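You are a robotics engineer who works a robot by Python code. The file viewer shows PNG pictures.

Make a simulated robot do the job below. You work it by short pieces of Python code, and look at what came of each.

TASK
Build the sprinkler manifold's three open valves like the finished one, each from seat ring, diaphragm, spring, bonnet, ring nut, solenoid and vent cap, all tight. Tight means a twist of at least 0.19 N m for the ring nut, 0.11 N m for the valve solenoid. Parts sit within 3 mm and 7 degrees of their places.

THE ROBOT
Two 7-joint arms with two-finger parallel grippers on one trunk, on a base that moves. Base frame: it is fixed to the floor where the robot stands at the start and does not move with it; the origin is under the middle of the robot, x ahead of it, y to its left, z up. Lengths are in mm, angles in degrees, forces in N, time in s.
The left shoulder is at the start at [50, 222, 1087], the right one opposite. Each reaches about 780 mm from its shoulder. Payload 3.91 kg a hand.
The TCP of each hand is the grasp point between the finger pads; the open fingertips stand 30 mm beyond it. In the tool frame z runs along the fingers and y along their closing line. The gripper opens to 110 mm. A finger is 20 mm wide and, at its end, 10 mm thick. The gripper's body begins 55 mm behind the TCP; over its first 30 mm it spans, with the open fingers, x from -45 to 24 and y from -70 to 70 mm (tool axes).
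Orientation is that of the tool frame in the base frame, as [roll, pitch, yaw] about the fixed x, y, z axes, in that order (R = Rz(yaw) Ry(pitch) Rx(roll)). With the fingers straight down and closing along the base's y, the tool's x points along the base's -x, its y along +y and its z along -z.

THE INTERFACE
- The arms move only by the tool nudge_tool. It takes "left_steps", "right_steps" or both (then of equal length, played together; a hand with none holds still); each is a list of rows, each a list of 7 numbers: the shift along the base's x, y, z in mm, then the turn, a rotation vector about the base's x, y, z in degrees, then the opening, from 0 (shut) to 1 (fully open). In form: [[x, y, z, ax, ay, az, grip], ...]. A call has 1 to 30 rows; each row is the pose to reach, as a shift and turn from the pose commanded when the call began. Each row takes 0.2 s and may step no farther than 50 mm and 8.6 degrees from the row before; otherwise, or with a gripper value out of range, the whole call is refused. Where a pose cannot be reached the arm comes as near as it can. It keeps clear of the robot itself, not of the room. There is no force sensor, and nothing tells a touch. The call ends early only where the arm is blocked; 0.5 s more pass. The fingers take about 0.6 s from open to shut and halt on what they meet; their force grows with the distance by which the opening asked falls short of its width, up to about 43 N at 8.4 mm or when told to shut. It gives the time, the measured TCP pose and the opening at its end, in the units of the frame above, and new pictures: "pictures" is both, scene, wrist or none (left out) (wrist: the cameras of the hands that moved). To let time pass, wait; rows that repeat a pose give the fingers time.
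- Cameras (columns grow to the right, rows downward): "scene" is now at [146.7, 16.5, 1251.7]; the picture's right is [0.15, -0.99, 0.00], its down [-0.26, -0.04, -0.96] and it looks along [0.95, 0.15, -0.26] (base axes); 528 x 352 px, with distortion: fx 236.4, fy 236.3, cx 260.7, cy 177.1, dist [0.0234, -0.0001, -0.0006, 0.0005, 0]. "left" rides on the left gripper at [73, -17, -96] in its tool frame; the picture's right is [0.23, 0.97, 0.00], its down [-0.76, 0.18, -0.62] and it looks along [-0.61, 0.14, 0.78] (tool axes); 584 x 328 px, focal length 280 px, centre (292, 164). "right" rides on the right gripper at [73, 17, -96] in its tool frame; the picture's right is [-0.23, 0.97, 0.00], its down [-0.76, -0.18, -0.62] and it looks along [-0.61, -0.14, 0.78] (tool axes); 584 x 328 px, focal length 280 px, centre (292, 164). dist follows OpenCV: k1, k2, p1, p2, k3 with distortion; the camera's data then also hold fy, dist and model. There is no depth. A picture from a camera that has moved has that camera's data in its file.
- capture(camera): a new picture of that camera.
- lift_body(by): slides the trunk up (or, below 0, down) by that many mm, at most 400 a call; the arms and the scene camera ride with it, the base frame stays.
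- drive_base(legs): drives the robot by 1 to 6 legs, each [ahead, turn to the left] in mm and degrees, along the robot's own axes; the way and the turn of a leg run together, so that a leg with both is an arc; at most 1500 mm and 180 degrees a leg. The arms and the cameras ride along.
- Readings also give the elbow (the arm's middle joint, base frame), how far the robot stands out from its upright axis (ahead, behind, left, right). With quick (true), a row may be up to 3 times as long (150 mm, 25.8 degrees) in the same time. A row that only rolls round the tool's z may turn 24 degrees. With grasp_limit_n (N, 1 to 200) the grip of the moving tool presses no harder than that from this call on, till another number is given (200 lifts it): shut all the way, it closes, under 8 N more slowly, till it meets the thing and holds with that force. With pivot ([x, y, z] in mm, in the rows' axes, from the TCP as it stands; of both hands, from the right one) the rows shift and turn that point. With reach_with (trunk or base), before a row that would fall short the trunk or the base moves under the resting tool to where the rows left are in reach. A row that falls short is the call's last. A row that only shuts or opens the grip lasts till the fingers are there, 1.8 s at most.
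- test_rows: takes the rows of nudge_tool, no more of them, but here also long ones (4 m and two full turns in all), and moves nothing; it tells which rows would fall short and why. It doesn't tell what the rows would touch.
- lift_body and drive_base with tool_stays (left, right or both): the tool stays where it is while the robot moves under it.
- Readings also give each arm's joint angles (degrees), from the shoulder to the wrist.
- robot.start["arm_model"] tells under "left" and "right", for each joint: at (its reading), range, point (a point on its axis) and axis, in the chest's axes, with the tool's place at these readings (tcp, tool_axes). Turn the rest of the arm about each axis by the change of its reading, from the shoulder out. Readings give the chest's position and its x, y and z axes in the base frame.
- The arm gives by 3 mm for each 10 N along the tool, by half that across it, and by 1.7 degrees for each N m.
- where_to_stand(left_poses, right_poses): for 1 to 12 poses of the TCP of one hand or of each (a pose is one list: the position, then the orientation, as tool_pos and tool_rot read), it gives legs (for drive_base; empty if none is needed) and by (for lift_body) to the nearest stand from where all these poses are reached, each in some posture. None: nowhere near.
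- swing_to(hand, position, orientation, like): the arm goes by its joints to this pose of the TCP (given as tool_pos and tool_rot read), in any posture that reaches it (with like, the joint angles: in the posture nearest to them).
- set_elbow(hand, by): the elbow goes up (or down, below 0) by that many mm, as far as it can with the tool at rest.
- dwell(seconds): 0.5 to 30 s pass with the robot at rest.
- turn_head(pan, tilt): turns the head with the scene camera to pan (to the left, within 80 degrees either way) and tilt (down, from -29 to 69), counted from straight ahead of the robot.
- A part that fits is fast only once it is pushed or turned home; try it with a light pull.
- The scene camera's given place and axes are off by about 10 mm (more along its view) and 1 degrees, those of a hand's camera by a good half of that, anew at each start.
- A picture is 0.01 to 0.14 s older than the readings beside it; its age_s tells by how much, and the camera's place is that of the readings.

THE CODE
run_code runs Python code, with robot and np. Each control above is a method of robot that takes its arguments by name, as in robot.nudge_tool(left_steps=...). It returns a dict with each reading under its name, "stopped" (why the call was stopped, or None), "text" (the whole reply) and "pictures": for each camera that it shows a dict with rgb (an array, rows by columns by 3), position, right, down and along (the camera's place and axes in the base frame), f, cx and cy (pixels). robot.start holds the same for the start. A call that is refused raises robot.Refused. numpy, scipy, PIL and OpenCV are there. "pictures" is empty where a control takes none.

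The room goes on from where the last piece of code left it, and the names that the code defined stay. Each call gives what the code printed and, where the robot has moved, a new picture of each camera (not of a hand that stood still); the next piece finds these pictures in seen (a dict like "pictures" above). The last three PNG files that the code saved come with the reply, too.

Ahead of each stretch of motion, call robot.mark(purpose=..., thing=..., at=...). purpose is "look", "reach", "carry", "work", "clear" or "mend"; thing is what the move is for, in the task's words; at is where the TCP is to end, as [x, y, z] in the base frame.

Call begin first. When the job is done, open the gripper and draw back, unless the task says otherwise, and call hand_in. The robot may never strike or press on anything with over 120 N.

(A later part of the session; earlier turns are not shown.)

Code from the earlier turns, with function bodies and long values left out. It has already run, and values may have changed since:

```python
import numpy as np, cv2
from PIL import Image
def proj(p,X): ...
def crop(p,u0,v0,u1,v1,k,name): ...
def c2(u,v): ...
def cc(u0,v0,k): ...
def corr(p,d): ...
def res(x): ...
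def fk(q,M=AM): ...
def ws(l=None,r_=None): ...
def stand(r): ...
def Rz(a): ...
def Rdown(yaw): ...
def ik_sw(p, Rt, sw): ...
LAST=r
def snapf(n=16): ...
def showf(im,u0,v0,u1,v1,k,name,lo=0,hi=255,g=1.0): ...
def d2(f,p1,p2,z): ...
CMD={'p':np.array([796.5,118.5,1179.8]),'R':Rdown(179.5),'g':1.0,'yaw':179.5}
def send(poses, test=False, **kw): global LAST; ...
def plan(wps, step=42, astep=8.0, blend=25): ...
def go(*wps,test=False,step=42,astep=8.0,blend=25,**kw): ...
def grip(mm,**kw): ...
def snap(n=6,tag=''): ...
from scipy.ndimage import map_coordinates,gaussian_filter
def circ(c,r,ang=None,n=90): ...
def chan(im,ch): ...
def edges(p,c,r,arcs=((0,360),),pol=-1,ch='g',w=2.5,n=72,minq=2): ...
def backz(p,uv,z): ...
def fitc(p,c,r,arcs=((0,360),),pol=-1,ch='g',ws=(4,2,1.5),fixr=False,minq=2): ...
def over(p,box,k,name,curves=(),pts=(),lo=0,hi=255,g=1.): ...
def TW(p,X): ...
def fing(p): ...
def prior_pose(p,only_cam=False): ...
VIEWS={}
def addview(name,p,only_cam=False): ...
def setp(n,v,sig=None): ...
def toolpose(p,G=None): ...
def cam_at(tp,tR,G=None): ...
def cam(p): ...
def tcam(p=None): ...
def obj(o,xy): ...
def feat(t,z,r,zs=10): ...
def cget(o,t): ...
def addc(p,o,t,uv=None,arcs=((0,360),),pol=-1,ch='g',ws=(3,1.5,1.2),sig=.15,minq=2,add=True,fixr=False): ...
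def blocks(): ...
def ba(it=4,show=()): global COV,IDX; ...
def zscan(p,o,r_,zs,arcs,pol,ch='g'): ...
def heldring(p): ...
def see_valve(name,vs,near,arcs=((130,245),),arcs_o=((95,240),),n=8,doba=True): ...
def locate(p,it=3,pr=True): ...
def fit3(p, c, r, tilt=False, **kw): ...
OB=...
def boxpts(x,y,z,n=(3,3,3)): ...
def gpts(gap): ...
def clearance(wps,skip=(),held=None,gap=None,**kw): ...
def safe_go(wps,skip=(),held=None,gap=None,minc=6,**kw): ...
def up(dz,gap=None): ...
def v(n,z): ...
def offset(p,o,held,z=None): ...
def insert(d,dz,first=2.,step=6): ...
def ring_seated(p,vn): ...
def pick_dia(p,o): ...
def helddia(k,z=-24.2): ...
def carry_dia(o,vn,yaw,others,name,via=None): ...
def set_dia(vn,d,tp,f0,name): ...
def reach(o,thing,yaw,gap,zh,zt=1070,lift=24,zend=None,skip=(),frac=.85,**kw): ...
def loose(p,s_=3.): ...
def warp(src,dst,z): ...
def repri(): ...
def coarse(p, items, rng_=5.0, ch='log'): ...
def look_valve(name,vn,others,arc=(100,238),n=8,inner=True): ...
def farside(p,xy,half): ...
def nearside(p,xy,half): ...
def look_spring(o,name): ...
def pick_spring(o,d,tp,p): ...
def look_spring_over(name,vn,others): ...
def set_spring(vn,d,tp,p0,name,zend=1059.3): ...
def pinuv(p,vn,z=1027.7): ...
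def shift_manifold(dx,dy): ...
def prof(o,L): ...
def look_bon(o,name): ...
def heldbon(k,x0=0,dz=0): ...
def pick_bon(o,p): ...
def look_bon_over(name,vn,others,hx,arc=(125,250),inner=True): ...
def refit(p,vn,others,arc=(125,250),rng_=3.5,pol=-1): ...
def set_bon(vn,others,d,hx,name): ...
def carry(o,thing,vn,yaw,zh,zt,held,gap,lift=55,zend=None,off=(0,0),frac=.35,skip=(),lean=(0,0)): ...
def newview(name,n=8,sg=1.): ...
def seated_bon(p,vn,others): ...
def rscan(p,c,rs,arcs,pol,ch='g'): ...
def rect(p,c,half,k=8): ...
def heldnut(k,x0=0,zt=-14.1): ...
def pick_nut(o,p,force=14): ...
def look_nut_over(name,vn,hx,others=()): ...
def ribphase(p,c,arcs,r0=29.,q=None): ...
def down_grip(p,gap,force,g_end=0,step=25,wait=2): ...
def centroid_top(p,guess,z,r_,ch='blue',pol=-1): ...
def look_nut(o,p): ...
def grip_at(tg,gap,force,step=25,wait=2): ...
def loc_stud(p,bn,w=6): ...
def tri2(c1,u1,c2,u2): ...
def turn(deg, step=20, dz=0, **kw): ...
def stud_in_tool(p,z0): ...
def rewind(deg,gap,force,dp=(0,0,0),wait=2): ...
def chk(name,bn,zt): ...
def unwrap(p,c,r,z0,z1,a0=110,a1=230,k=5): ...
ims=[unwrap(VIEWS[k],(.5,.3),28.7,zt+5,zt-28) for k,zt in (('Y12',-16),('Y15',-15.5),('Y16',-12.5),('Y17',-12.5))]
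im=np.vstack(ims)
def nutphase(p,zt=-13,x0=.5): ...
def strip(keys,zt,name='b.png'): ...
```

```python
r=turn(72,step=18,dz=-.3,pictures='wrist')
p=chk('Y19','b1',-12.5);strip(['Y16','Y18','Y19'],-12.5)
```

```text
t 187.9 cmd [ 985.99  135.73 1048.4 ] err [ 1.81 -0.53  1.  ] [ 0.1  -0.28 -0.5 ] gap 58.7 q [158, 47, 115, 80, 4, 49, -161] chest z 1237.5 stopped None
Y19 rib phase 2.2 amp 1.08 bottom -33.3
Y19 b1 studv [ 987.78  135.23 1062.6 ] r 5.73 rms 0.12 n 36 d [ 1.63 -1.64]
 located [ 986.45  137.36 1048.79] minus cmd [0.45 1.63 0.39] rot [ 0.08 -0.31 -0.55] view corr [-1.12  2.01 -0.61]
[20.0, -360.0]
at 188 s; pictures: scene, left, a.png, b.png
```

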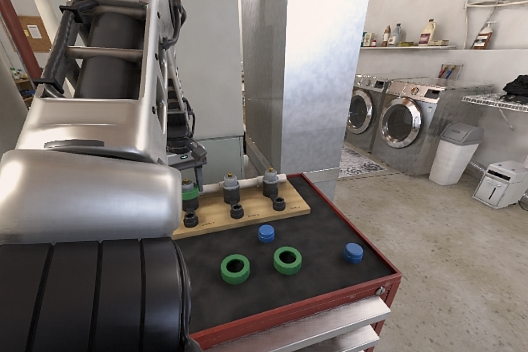

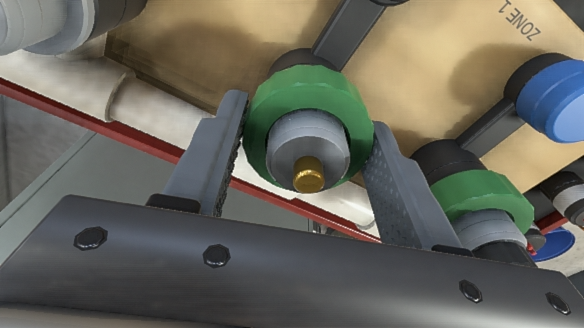

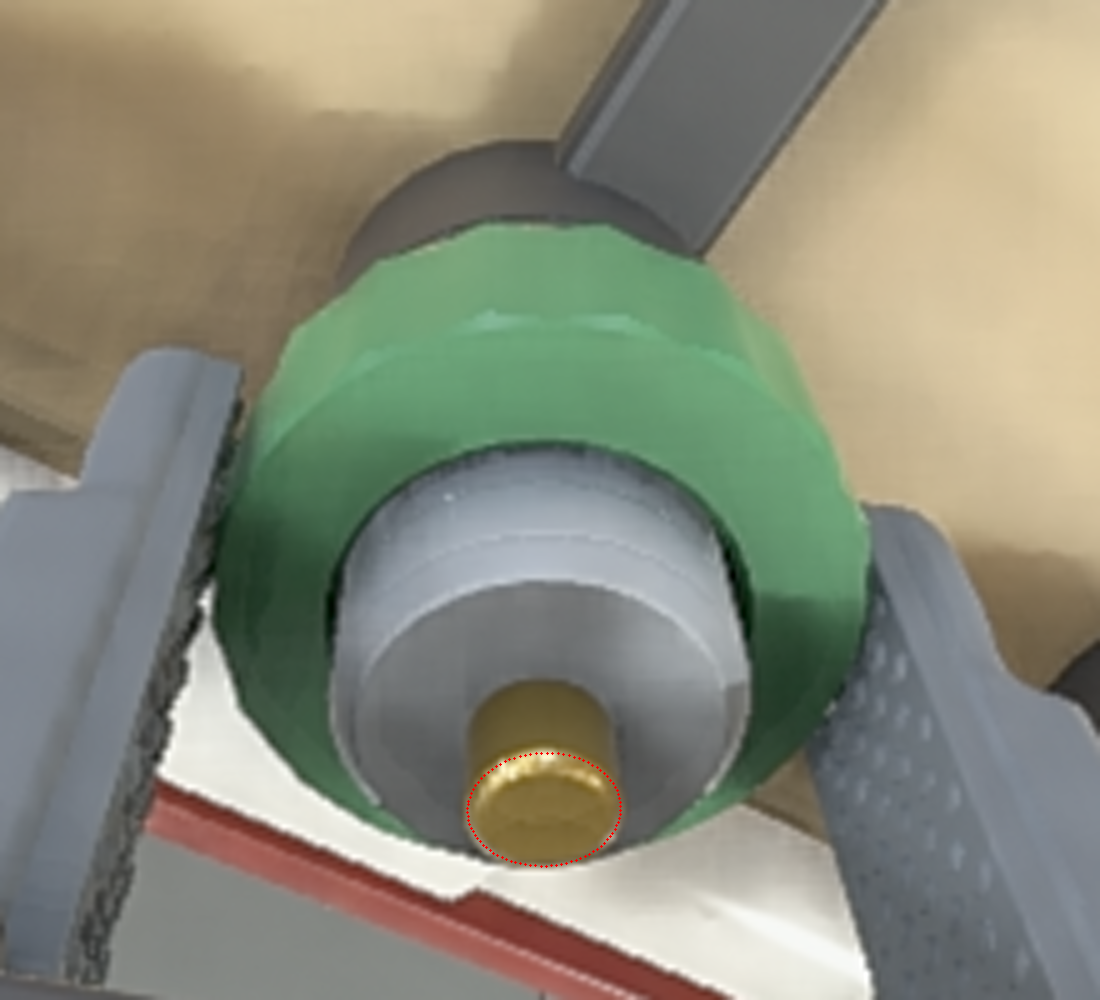

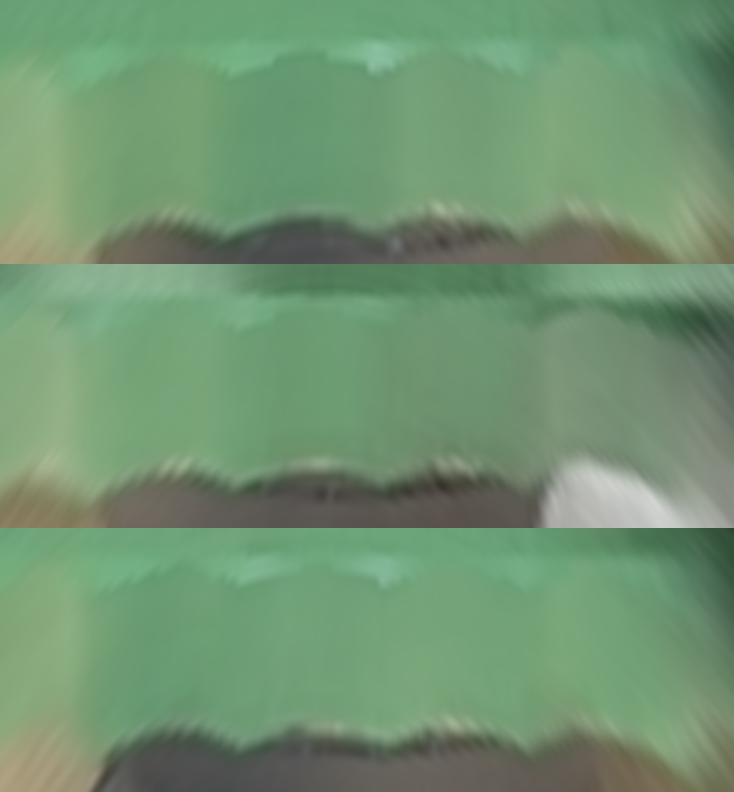

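```python
r=rewind(340,72,10,dp=(0,0,-.4))
p=chk('Y20','b1',-12)
r=turn(130,step=22,dz=-.7,pictures='wrist')
p=chk('Y21','b1',-12);strip(['Y20','Y21'],-12)
```

```text
t 188.5 cmd [ 985.99  135.73 1048.  ] err [ 1.41 -1.43 -0.1 ] [-0.07  0.19 -0.3 ] gap 72.4 q [158, 47, 115, 80, 4, 49, -161] chest z 1237.5 stopped None
t 191.9 cmd [ 985.99  135.73 1048.  ] err [0.61 0.17 0.9 ] [-0.1 -0.1  0.2] gap 72.4 q [105, 34, 96, 80, 75, 78, 143] chest z 1235.2 stopped None
t 193.7 cmd [ 985.99  135.73 1048.  ] err [ 0.71 -0.13  1.  ] [-0.1 -0.1  0.2] gap 58.3 q [105, 34, 96, 80, 75, 78, 143] chest z 1235.2 stopped None
Y20 rib phase 2.1 amp 0.90 bottom -30.6
Y20 b1 studv [ 987.75  135.46 1062.6 ] r 5.73 rms 0.11 n 36 d [ 1.6  -1.41]
 located [ 985.82  137.29 1047.84] minus cmd [-0.17  1.56 -0.16] rot [-0.08 -0.07  0.06] view corr [-0.59  1.71 -1.03]
[360.0, -30.0]
t 195.3 cmd [ 985.99  135.73 1047.3 ] err [ 1.11 -0.53  0.9 ] [-0.01  0.14 -0.2 ] gap 58.3 q [118, 36, 102, 80, 61, 68, 17] chest z 1236.0 stopped None
Y21 rib phase 2.2 amp 0.84 bottom -30.5
Y21 b1 studv [ 986.1   133.19 1062.6 ] r 5.73 rms 0.23 n 32 d [-0.05 -3.68]
 located [ 985.96  136.44 1046.23] minus cmd [-0.04  0.71 -1.07] rot [ 0.05  0.15 -0.24] view corr [-0.69  1.81 -1.85]
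[230.0, -160.0]
at 195 s; pictures: scene, left, a.png, b.png
```

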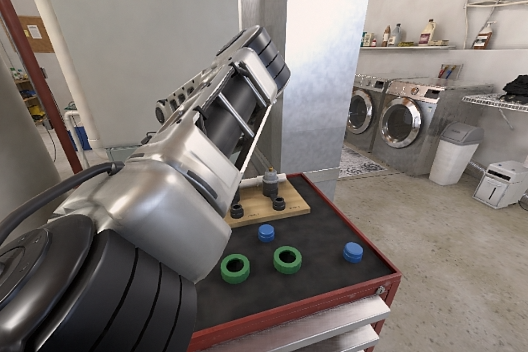

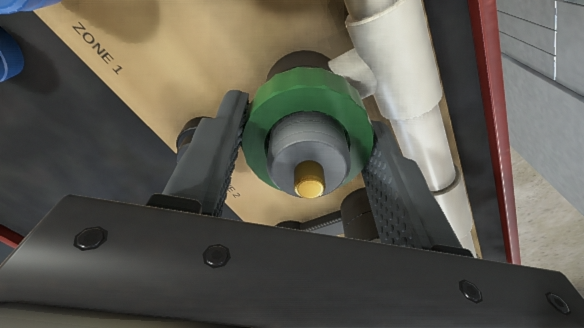

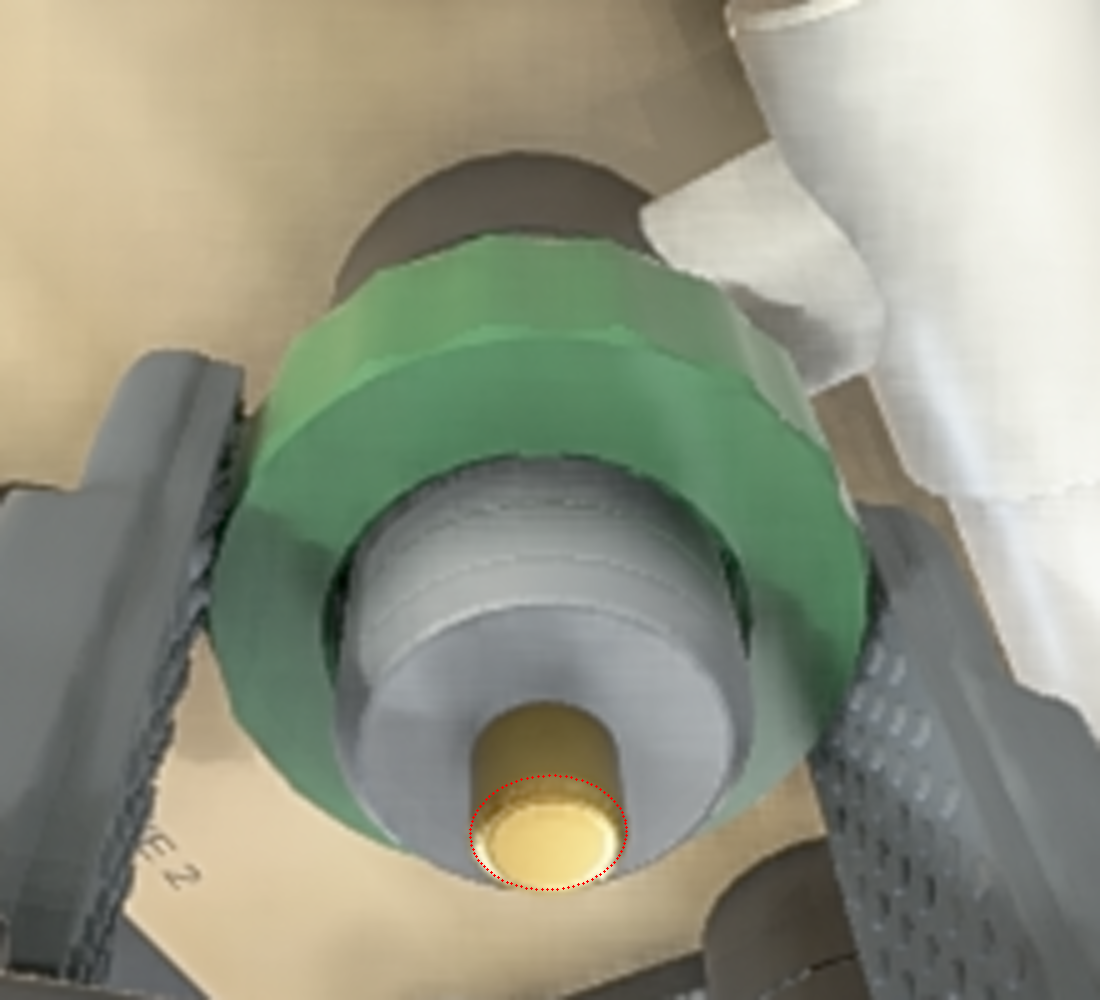

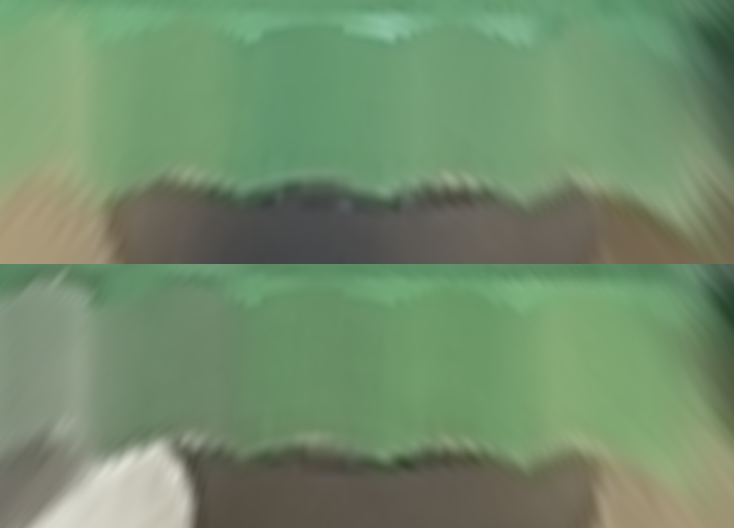

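```python
r=turn(110,step=22,dz=-.5,pictures='wrist')
p=chk('Y22','b1',-11);strip(['Y20','Y21','Y22'],-11)
```

```text
t 196.8 cmd [ 985.99  135.73 1046.8 ] err [ 1.41  0.17 -0.5 ] [ 0.36 -0.03 -0.2 ] gap 58.3 q [136, 40, 109, 80, 38, 55, -82] chest z 1237.5 stopped None
Y22 rib phase 2.3 amp 0.83 bottom -30.2
Y22 b1 studv [ 987.03  135.98 1062.6 ] r 5.73 rms 0.22 n 36 d [ 0.88 -0.89]
 located [ 987.02  135.63 1047.62] minus cmd [ 1.03 -0.1   0.82] rot [ 0.23 -0.06 -0.19] view corr [ 0.01 -0.01  1.15]
[120.0, -270.0]
at 197 s; pictures: scene, left, a.png, b.png
```

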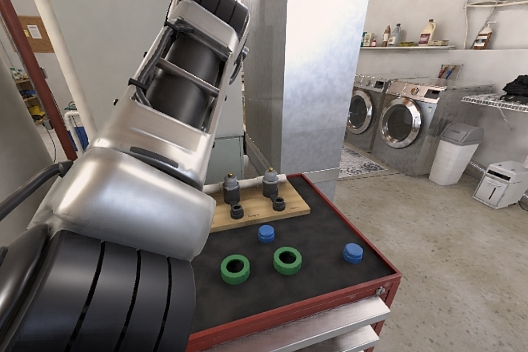

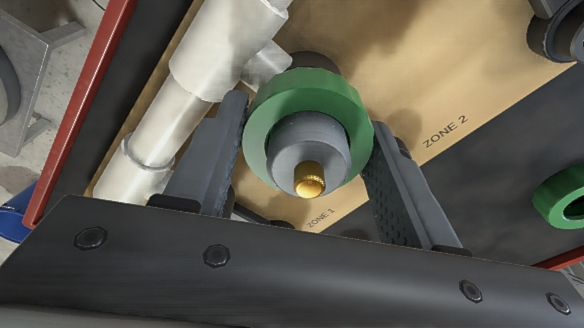

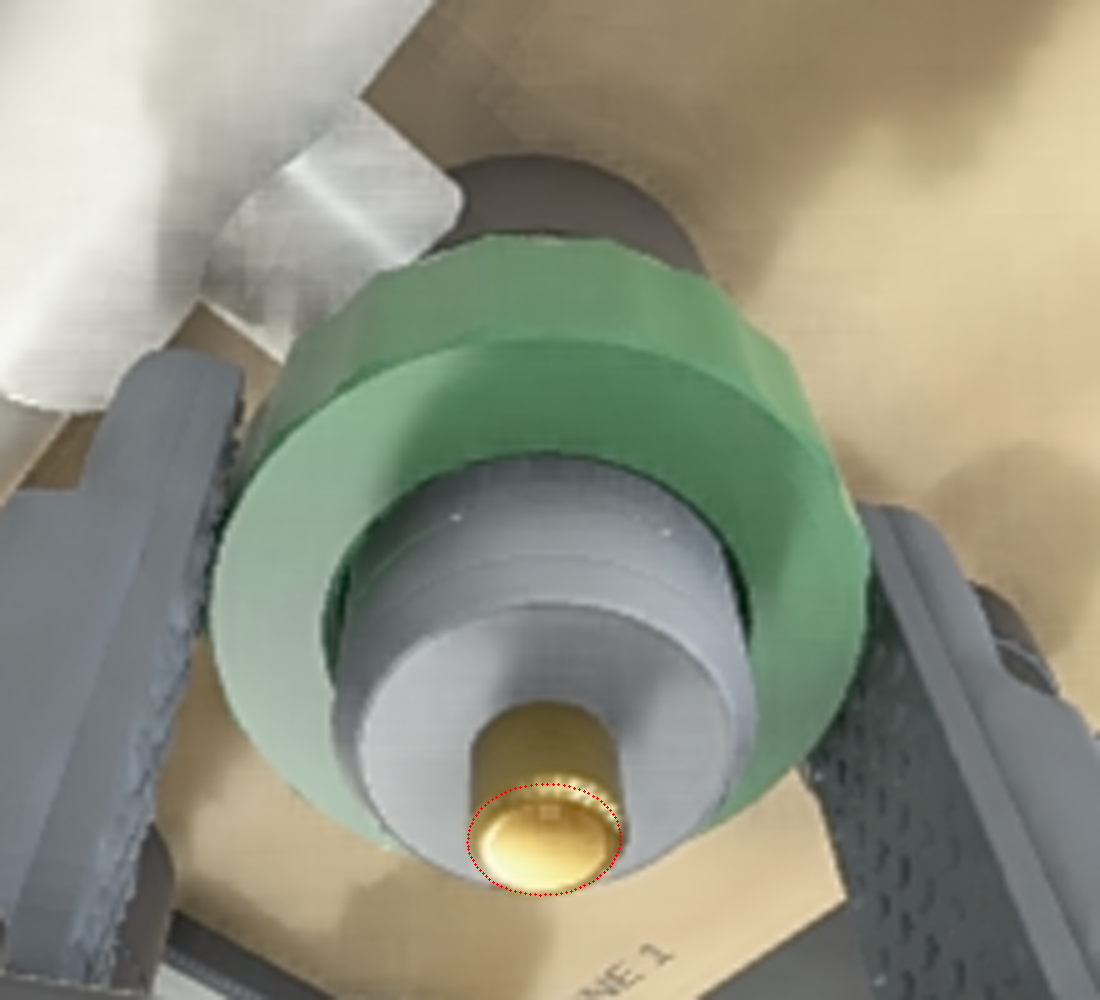

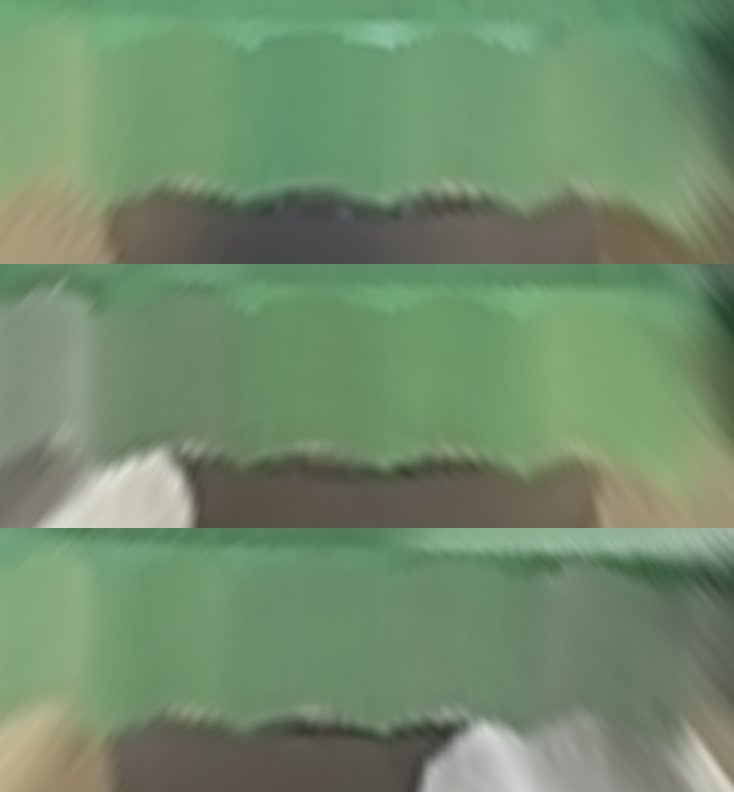

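```python
r=turn(100,step=20,dz=-.3,pictures='wrist')
p=chk('Y23','b1',-11);strip(['Y20','Y22','Y23'],-11)
ims=[over(cam(VIEWS[k]),(230,40,390,210),4,None,g=.7) for k in ('Y12','Y15','Y19','Y23')]
Image.fromarray(np.vstack([np.hstack(ims[:2]),np.hstack(ims[2:])])).save('a.png')
```

```text
t 198.2 cmd [ 985.99  135.73 1046.5 ] err [ 1.41  0.27 -0.7 ] [ 0.01 -0.32 -0.2 ] gap 58.3 q [157, 47, 115, 80, 6, 49, -162] chest z 1237.5 stopped None
Y23 rib phase 2.3 amp 0.99 bottom -30.4
Y23 b1 studv [ 987.99  135.06 1062.6 ] r 5.73 rms 0.09 n 36 d [ 1.84 -1.81]
 located [ 986.52  137.73 1045.12] minus cmd [ 0.53  2.   -1.38] rot [ 0.03 -0.26 -0.32] view corr [-1.32  2.18 -0.61]
[20.0, -360.0]
at 198 s; pictures: scene, left, b.png, a.png
```

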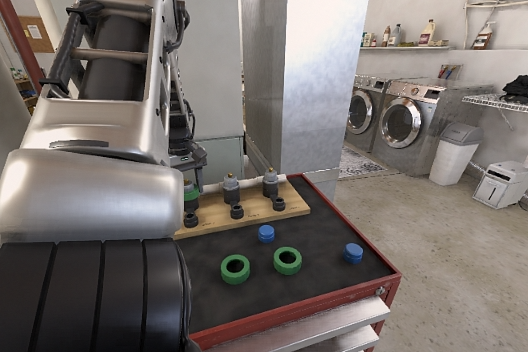

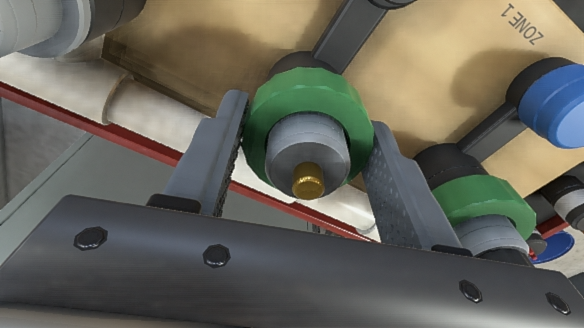

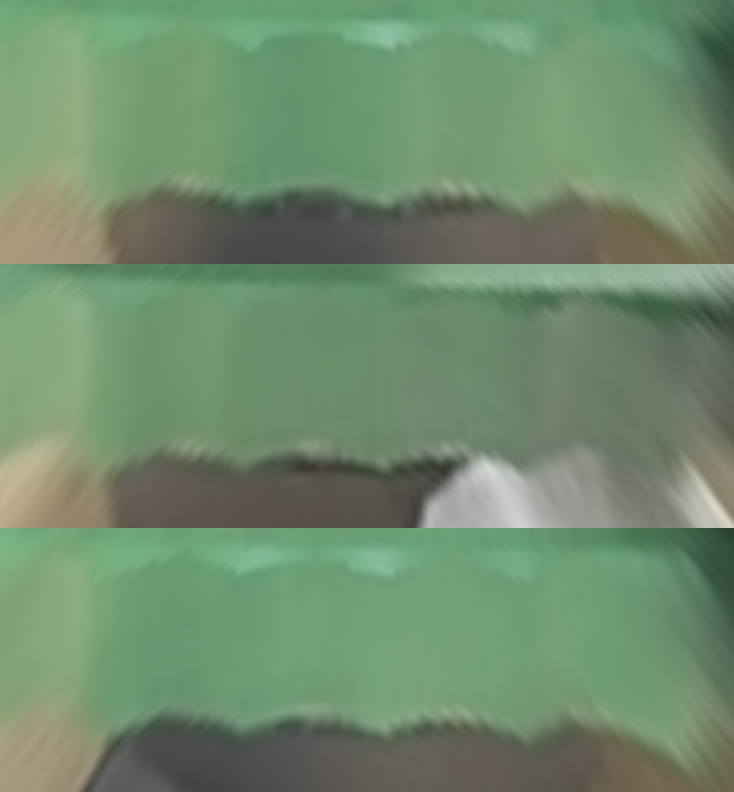

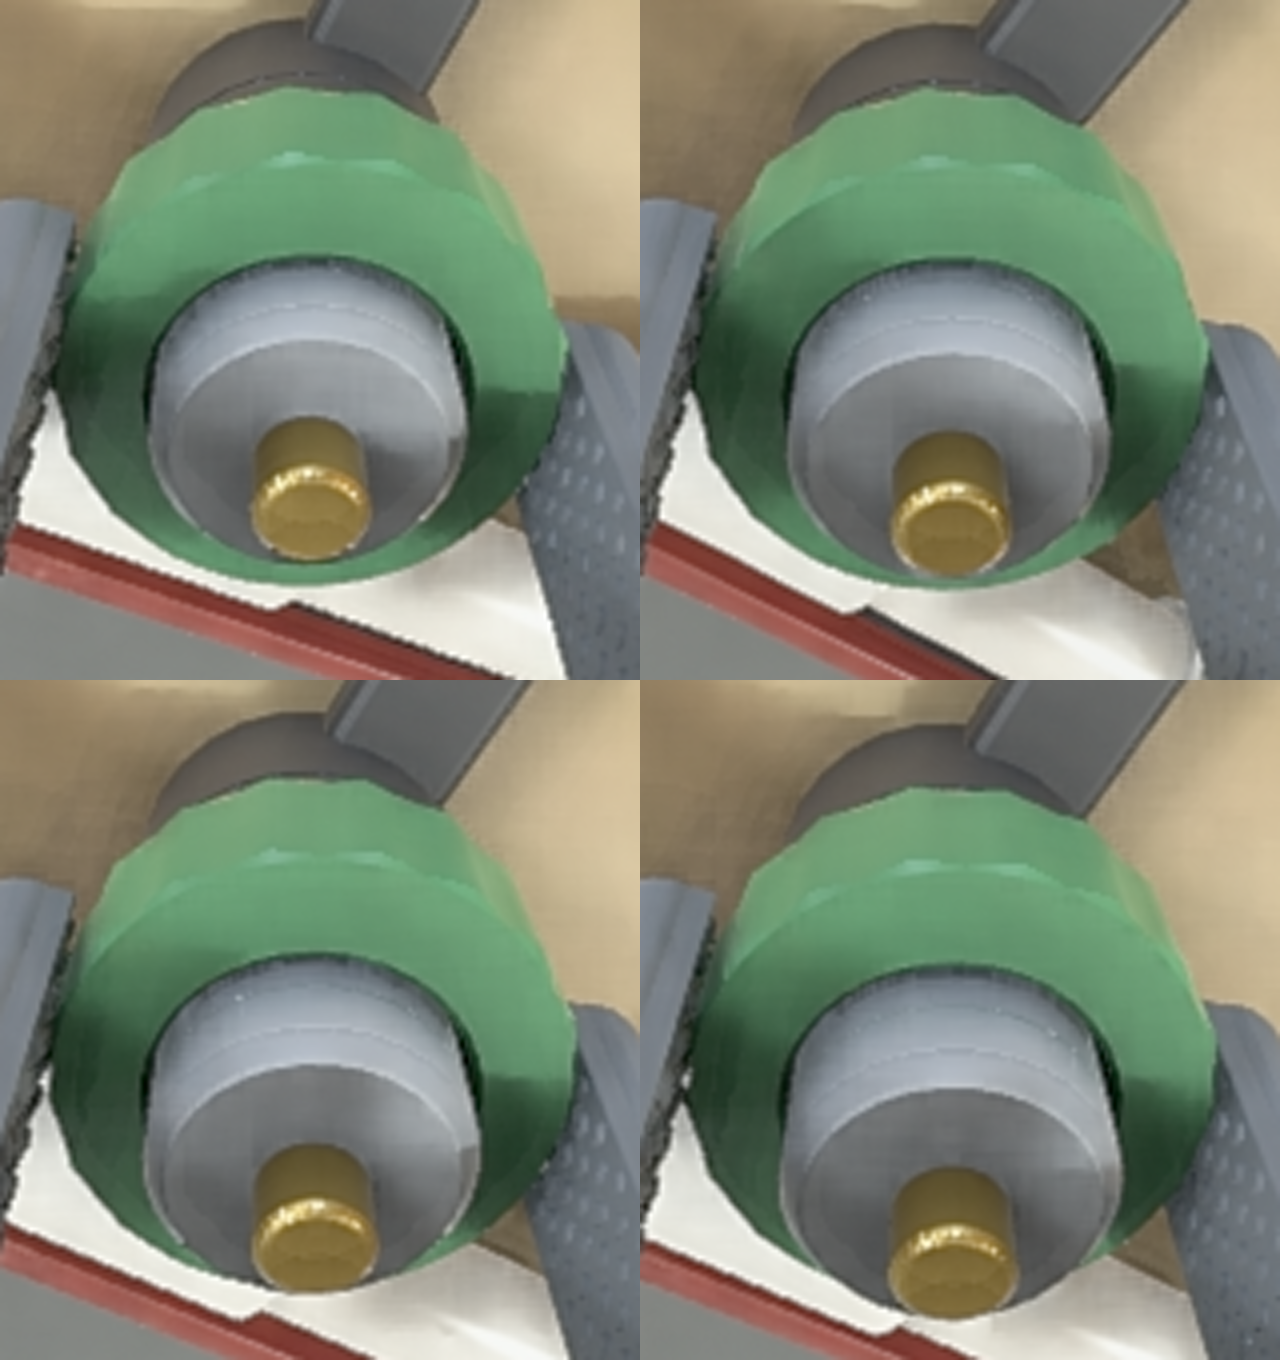

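```python
r=rewind(340,72,10,dp=(0,0,0))
p=chk('Y24','b1',-11)
r=turn(90,step=22.5,dz=-.5,pictures='wrist')
p=chk('Y25','b1',-11);strip(['Y24','Y25'],-11)
```

```text
t 198.7 cmd [ 985.99  135.73 1046.5 ] err [ 2.71  0.27 -0.6 ] [ 0.   -0.32 -0.4 ] gap 72.1 q [157, 47, 115, 80, 6, 49, -162] chest z 1237.5 stopped None
t 202.2 cmd [ 985.99  135.73 1046.5 ] err [-0.19 -1.33  0.1 ] [-0.2 -0.2  0.2] gap 72.1 q [103, 34, 96, 80, 77, 78, 142] chest z 1237.6 stopped None
t 203.9 cmd [ 985.99  135.73 1046.5 ] err [-0.09 -1.23  0.4 ] [-0.2 -0.2  0.2] gap 58.1 q [103, 34, 96, 80, 77, 78, 142] chest z 1237.6 stopped None
Y24 rib phase 2.0 amp 0.80 bottom -29.3
Y24 b1 studv [ 988.12  135.29 1062.6 ] r 5.73 rms 0.22 n 31 d [ 1.97 -1.58]
 located [ 986.08  137.41 1045.19] minus cmd [ 0.08  1.68 -1.31] rot [-0.16 -0.09  0.14] view corr [-0.55  2.01 -1.32]
[360.0, -30.0]
t 205.2 cmd [ 985.99  135.73 1046.  ] err [-0.09 -1.43  0.7 ] [-0.  -0.1  0.1] gap 57.7 q [112, 35, 100, 80, 68, 72, 55] chest z 1236.0 stopped None
Y25 rib phase 18.6 amp 0.99 bottom -30.8
Y25 b1 studv [ 986.71  132.57 1062.6 ] r 5.73 rms 0.08 n 36 d [ 0.56 -4.3 ]
 located [ 986.37  136.91 1044.85] minus cmd [ 0.38  1.18 -1.15] rot [ 0.04 -0.06  0.04] view corr [-0.05  2.66 -1.6 ]
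[270.0, -120.0]
at 205 s; pictures: scene, left, a.png, b.png
```

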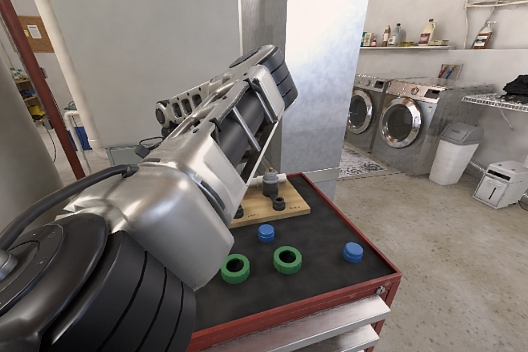

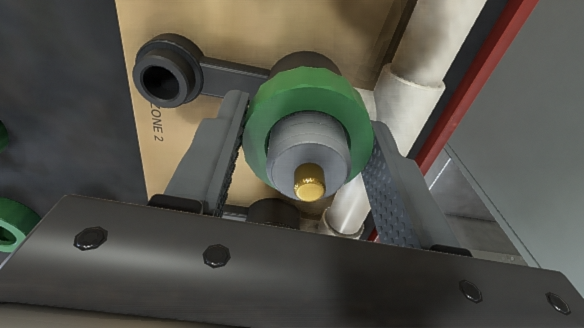

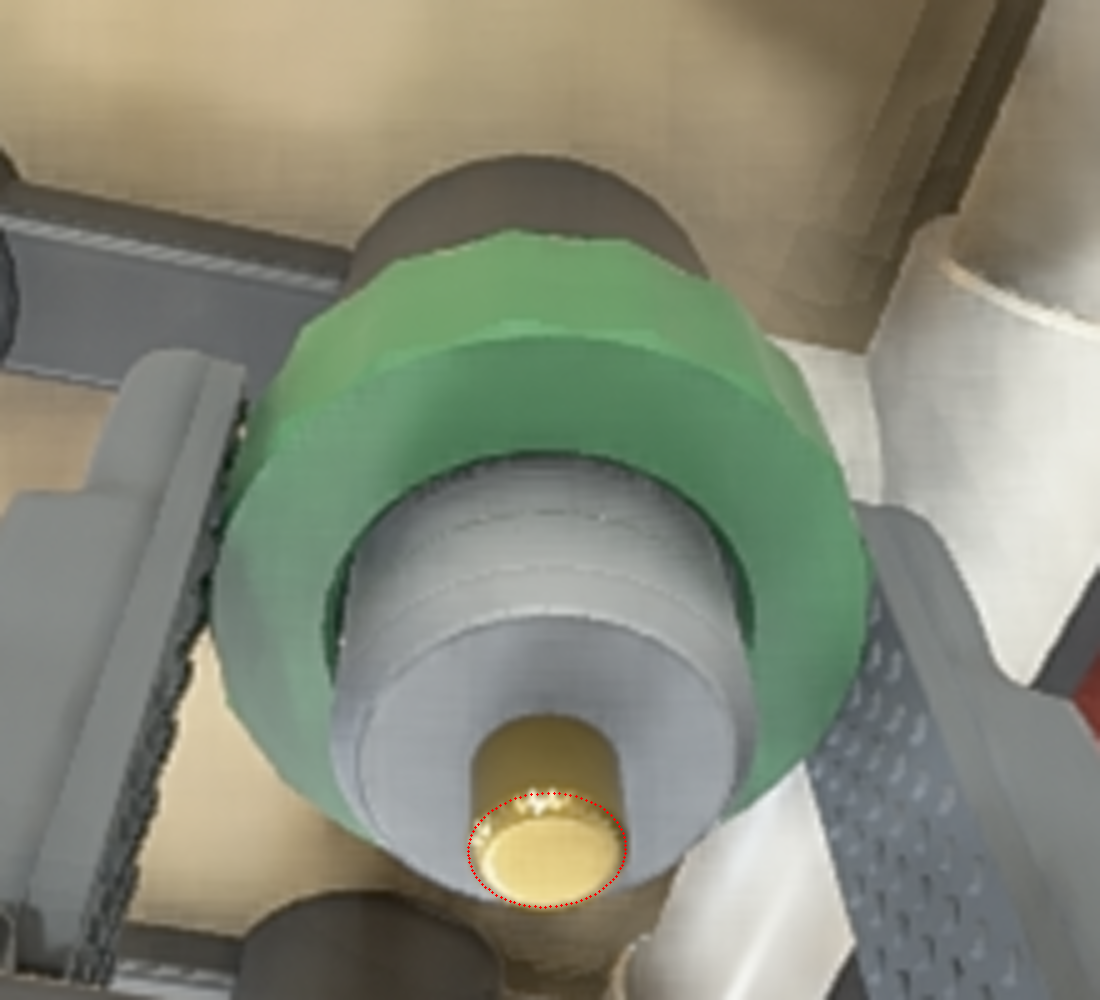

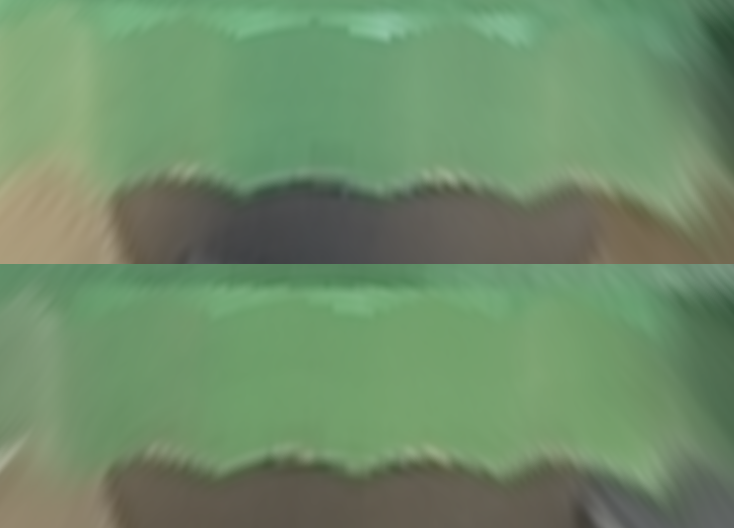

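```python
r=send([(CMD['p'],CMD['R'],0)]*2,grasp_limit_n=20)
p=chk('Y26','b1',-11)
r=turn(10,step=4,pictures='wrist')
p=chk('Y27','b1',-11);strip(['Y25','Y26','Y27'],-11)
```

```text
t 205.6 cmd [ 985.99  135.73 1046.  ] err [-0.09 -1.43  0.7 ] [-0.  -0.1  0.1] gap 57.3 q [112, 35, 100, 80, 68, 72, 55] chest z 1236.0 stopped None
Y26 rib phase 18.8 amp 0.99 bottom -30.9
Y26 b1 studv [ 986.66  132.57 1062.6 ] r 5.73 rms 0.09 n 36 d [ 0.51 -4.3 ]
 located [ 986.4   136.94 1044.88] minus cmd [ 0.4   1.21 -1.12] rot [ 0.04 -0.06  0.06] view corr [-0.01  2.69 -1.57]
[270.0, -120.0]
t 206.6 cmd [ 985.99  135.73 1046.  ] err [ 0.11 -1.73  0.7 ] [-0.08  0.12  1.1 ] gap 57.7 q [113, 36, 101, 80, 66, 70, 46] chest z 1237.6 stopped None
Y27 rib phase 7.7 amp 0.84 bottom -31.7
Y27 b1 studv [ 986.86  132.57 1062.6 ] r 5.73 rms 0.18 n 36 d [ 0.71 -4.3 ]
 located [ 986.24  137.13 1045.09] minus cmd [ 0.25  1.4  -0.91] rot [-0.04  0.12  1.03] view corr [-0.54  3.23 -1.01]
[260.0, -130.0]
at 207 s; pictures: scene, left, a.png, b.png
```

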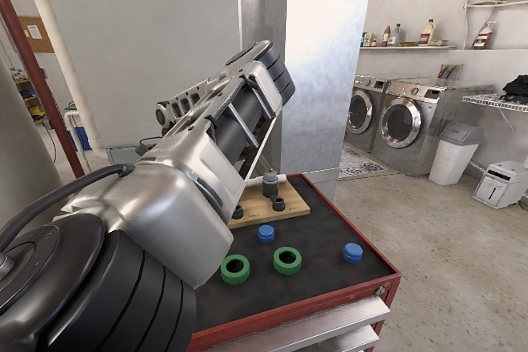

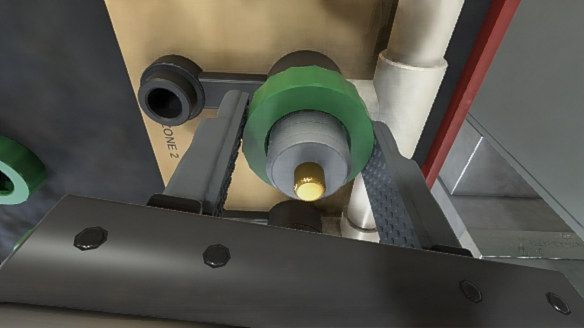

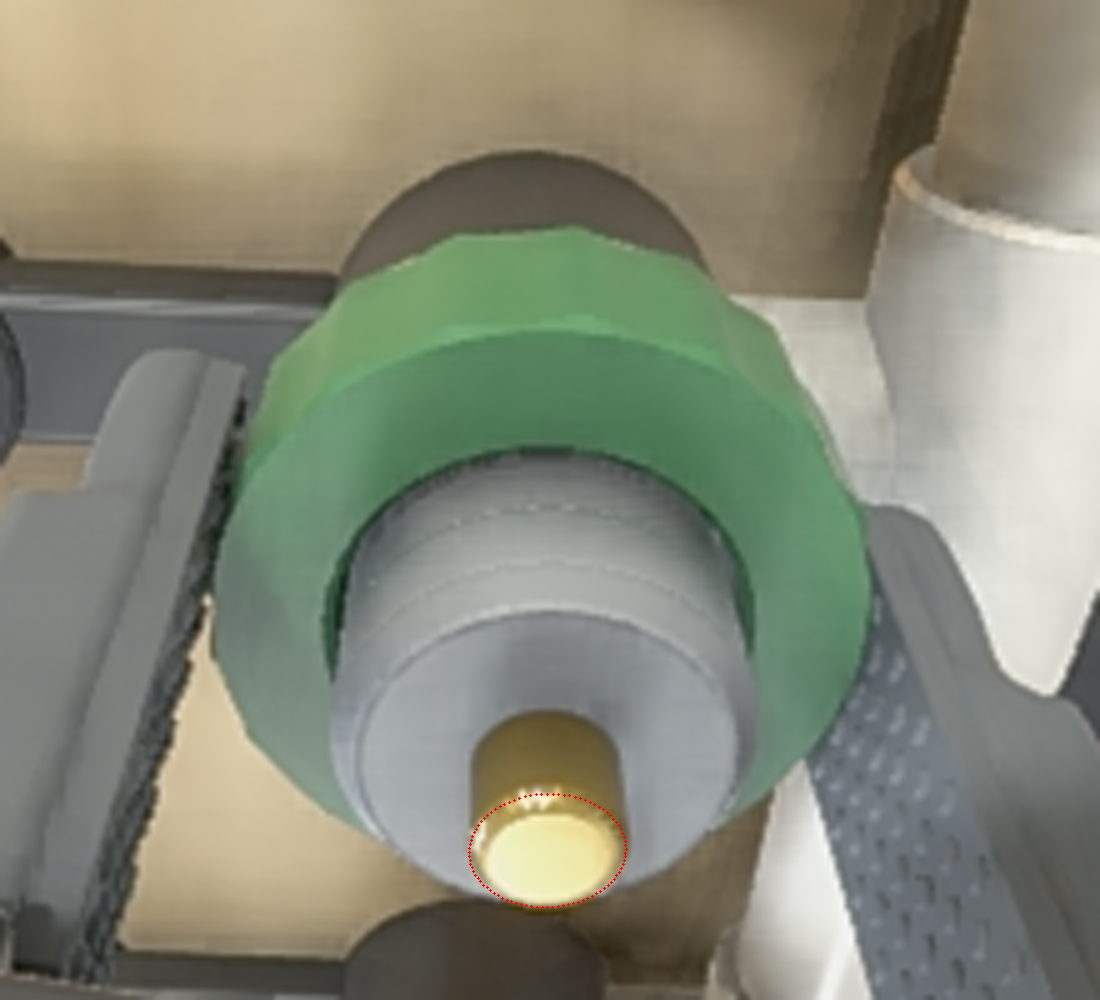

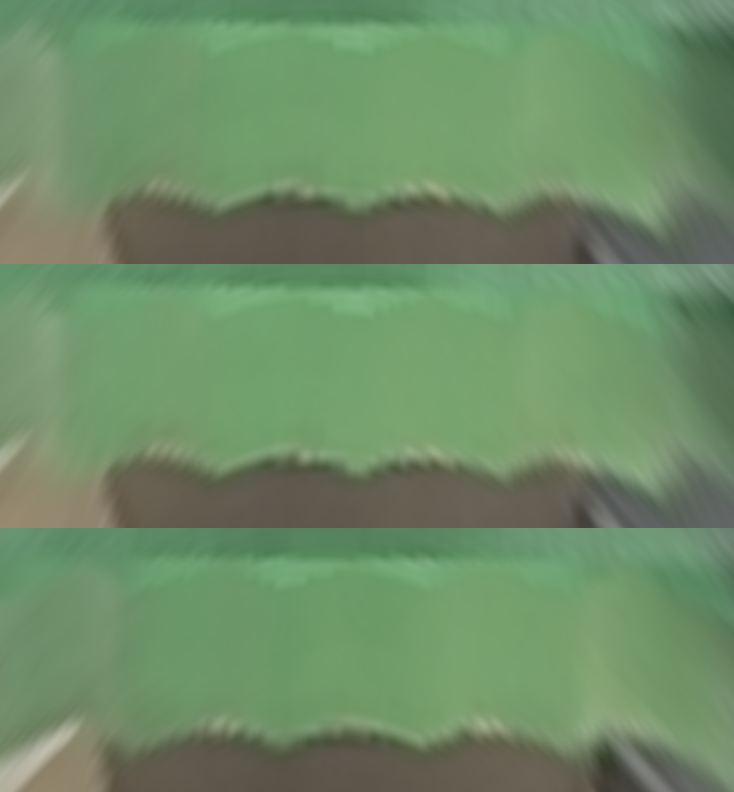

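```python
def release(thing,gap,dz):
    robot.mark(purpose='clear',thing=thing,at=(CMD['p']+[0,0,dz]).tolist())
    send([(CMD['p'],CMD['R'],gap/110)],grasp_limit_n=200)
    assert LAST['left_finger_gap']>gap-4
release('ring nut',76,60)
OB['v1'][2]=18;OB['v1n']=[OB['v1'][0],OB['v1'][1],30,1036]
r=reach('nutM','ring nut',165,82,1022,zt=1100,lift=62,zend=992,skip=('v1','v1n'),frac=.6)
p=newview('Y28',8,1.);c,tp=look_nut('nutM',p)
over(cam(p),(180,0,440,220),4,'a.png',[circ(c,17.9),circ(c,28.8)],g=.7)
```

```text
t 207.2 cmd [ 985.99  135.73 1046.  ] err [ 2.51 -1.43  0.3 ] [0.02 0.1  0.  ] gap 76.2 q [113, 36, 101, 80, 66, 70, 46] chest z 1237.6 stopped None
clearance [(17.7, 'n1'), (21.1, 'v0'), (30.9, 'nutR'), (62.2, 'v2')]
t 210.7 cmd [ 749.28   48.66 1022.  ] err [-1.28 -0.86  0.3 ] [-0.07  0.12 -0.1 ] gap 81.4 q [102, -12, 104, 135, 90, 74, 119] chest z 1239.0 stopped None
nutM 30.0 [749.61  48.32 979.08] 17.87890736273756 0.217286580511917 66
tool [ 747.85   47.91 1022.31] minus cmd [-1.43 -0.75  0.31]
at 211 s; pictures: scene, left, a.png
```

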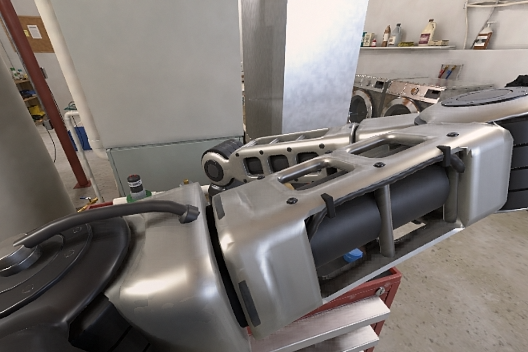

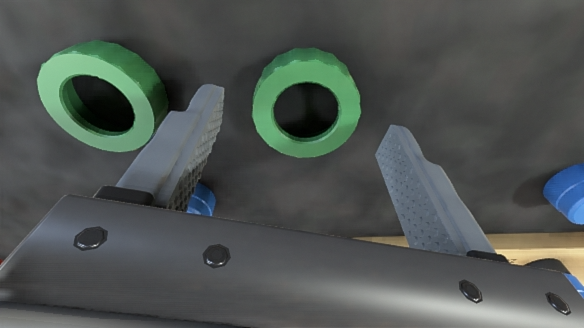

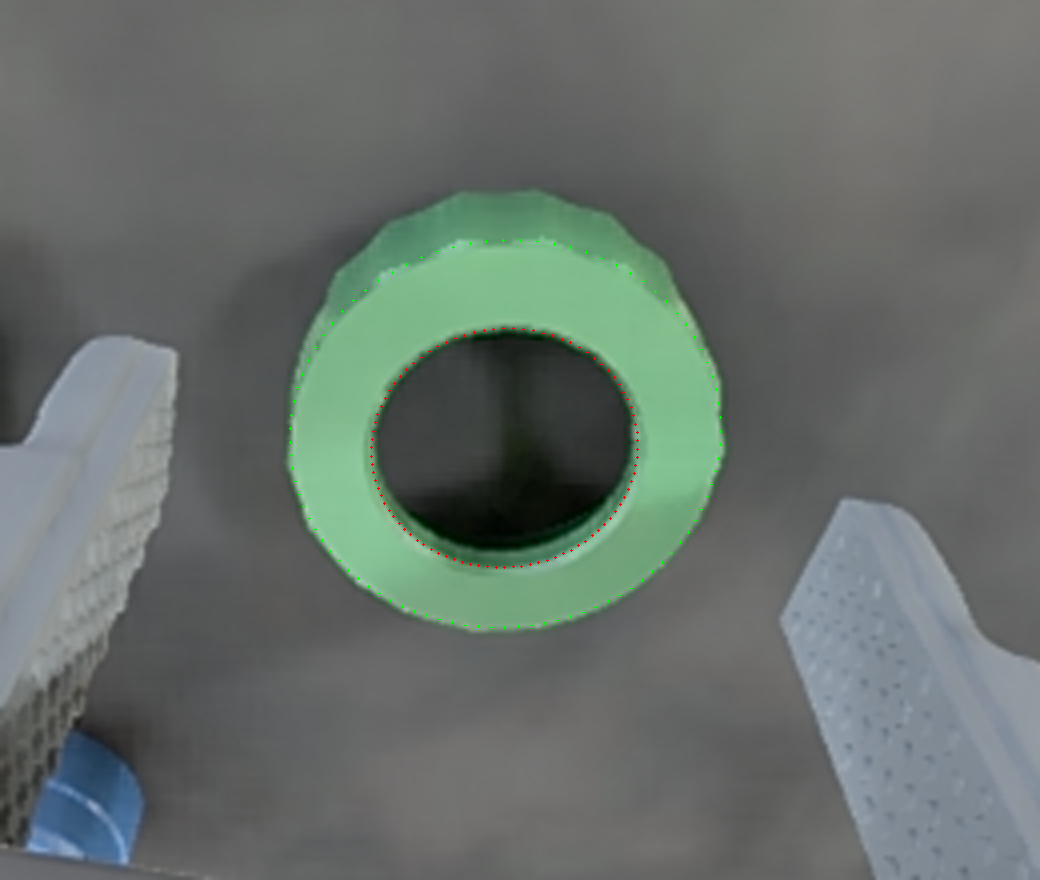

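```python
tg=np.array([c[0]+.85,c[1]+.45,992.5])
r=grip_at(tg,70,24)
p=newview('Y29',6,.8);a,b=heldnut(p,0,-14)
over(tcam(p),(180,20,440,220),4,'a.png',[circ(a['c'],a['r']),circ(b['c'],28.8)],g=.7)
```

```text
t 211.9 cmd [750.46  48.77 992.5 ] err [ 1.54 -1.17  1.1 ] [-0.07  0.12 -0.1 ] gap 69.9 q [98, -11, 109, 134, 96, 72, 118] chest z 1238.9 stopped None
t 213.2 cmd [750.46  48.77 992.5 ] err [ 1.14 -1.07  1.  ] [-0.07  0.12 -0.1 ] gap 57.3 q [98, -11, 109, 134, 96, 72, 118] chest z 1238.9 stopped None
hole [ -1.27  -0.01 -14.  ] 17.83 64 outer far [ -0.63   0.3  -14.  ] 16
at 213 s; pictures: scene, left, a.png
```

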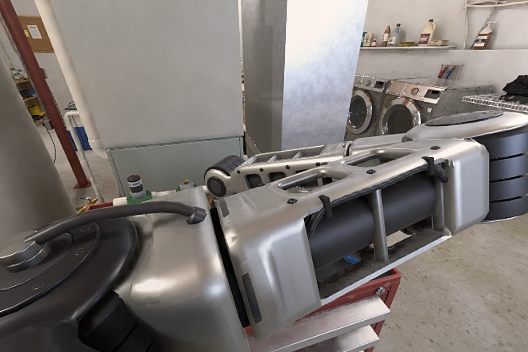

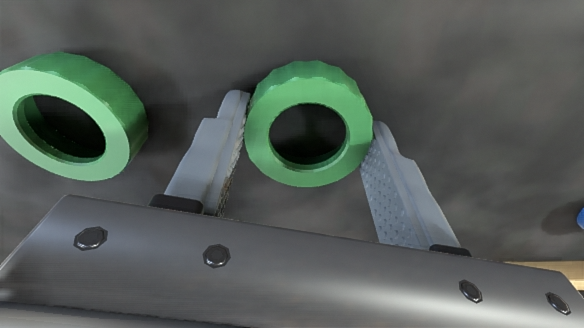

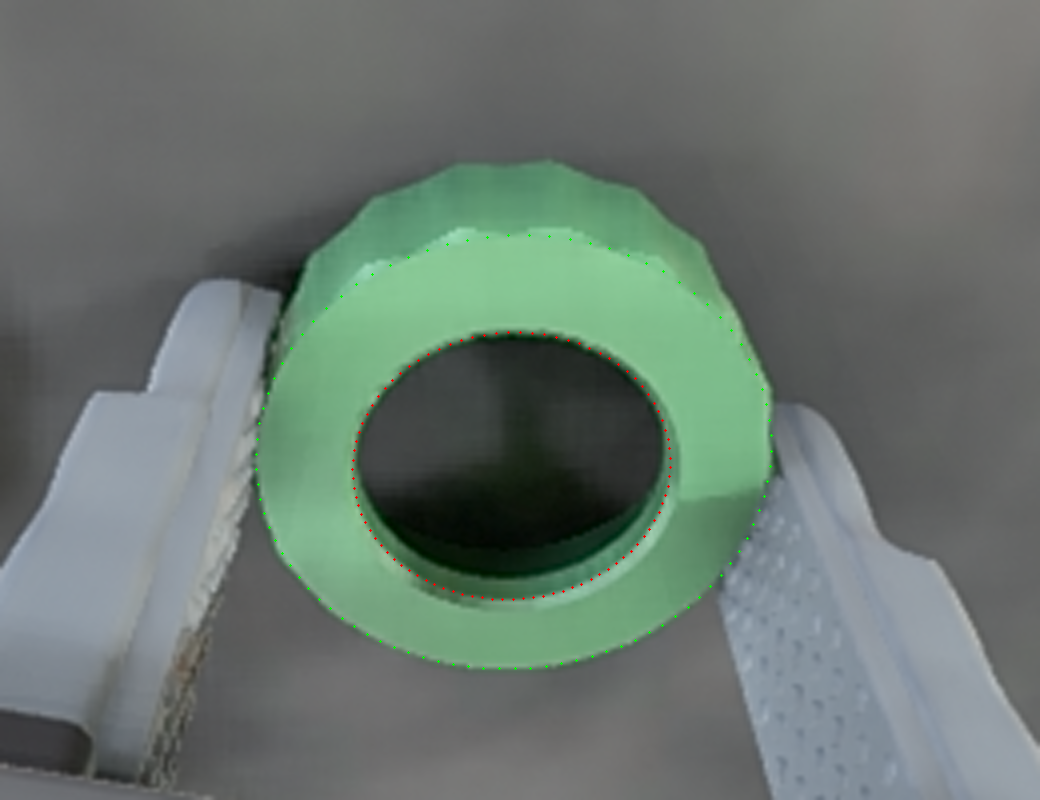

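```python
def carry2(o,thing,vn,yaw,zh,zt,held,gap,zend,off,lift=40,frac=.3,skip=(),tol=.7):
    OB.pop(o,None);g0=LAST['left_finger_gap']
    robot.mark(purpose='carry',thing=thing,at=v(vn,zend).tolist())
    p0=CMD['p'].copy()
    send([(p0+[0,0,z],CMD['R'],0) for z in (7,22,lift)])
    assert abs(LAST['left_finger_gap']-g0)<tol,'lost'
    of=Rz(yaw-180)@np.array([off[0],off[1],0.])
    p0=CMD['p'];t=v(vn,zt)-of;m=p0+(t-p0)*frac;m[2]=zt-4
    wps=[(m,CMD['yaw']+(yaw-CMD['yaw'])*.4,0),(t,yaw,0),(v(vn,zh+3)-of,yaw,0)]
    assert clearance(wps,(vn,)+tuple(skip),held,gap)>=6
    t_=go(*wps,test=True);assert t_.startswith('every row'),t_
    ps,yw=plan(wps);ps+=[(v(vn,zh+1)-of,Rdown(yaw),0),(v(vn,zh)-of,Rdown(yaw),0)]
    r=send(ps,pictures='wrist');CMD['yaw']=yw;return r
hx=-.7
carry2('nutM','ring nut','v2',178,1080,1122,(30,37),58,1050,(hx,.2))
p,d,tp=look_nut_over('Y30','v2',hx);print(LAST["left joints allow a turn about the tool's z of"])
```

```text
t 214.3 cmd [ 750.46   48.77 1032.5 ] err [-0.56  0.03  1.9 ] [-0.1   0.03 -0.1 ] gap 57.3 q [103, -13, 102, 135, 88, 75, 120] chest z 1238.9 stopped None
clearance [(47.8, 'nutR'), (49.1, 'v3'), (49.4, 'n2'), (52.0, 'v1n')]
t 216.6 cmd [ 989.95   18.07 1080.  ] err [-0.25 -2.47  1.7 ] [-0.1 -0.1 -0.1] gap 57.3 q [102, 24, 94, 72, 76, 85, 159] chest z 1236.8 stopped None
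Y30 b2 studv [ 990.38   18.05 1062.6 ] r 5.73 rms 0.13 n 36 d [-0.02 -0.43]
 located [ 989.79   16.72 1082.02] minus cmd [-0.17 -1.35  2.02] rot [-0.1   0.05 -0.2 ] view corr [-0.24  0.33  0.4 ]
hole [ -1.41  -0.04 -14.1 ] 18.03 64 outer far [ -0.72   0.16 -14.1 ] 16
tool [ 989.79   16.72 1082.02] minus cmd [-0.17 -1.35  2.02] held at [ 989.07   16.9  1057.02] to go [0.19 1.39] tilt [-0.1   0.05 -0.2 ]
[360.0, -10.0]
at 217 s; pictures: scene, left, b.png
```

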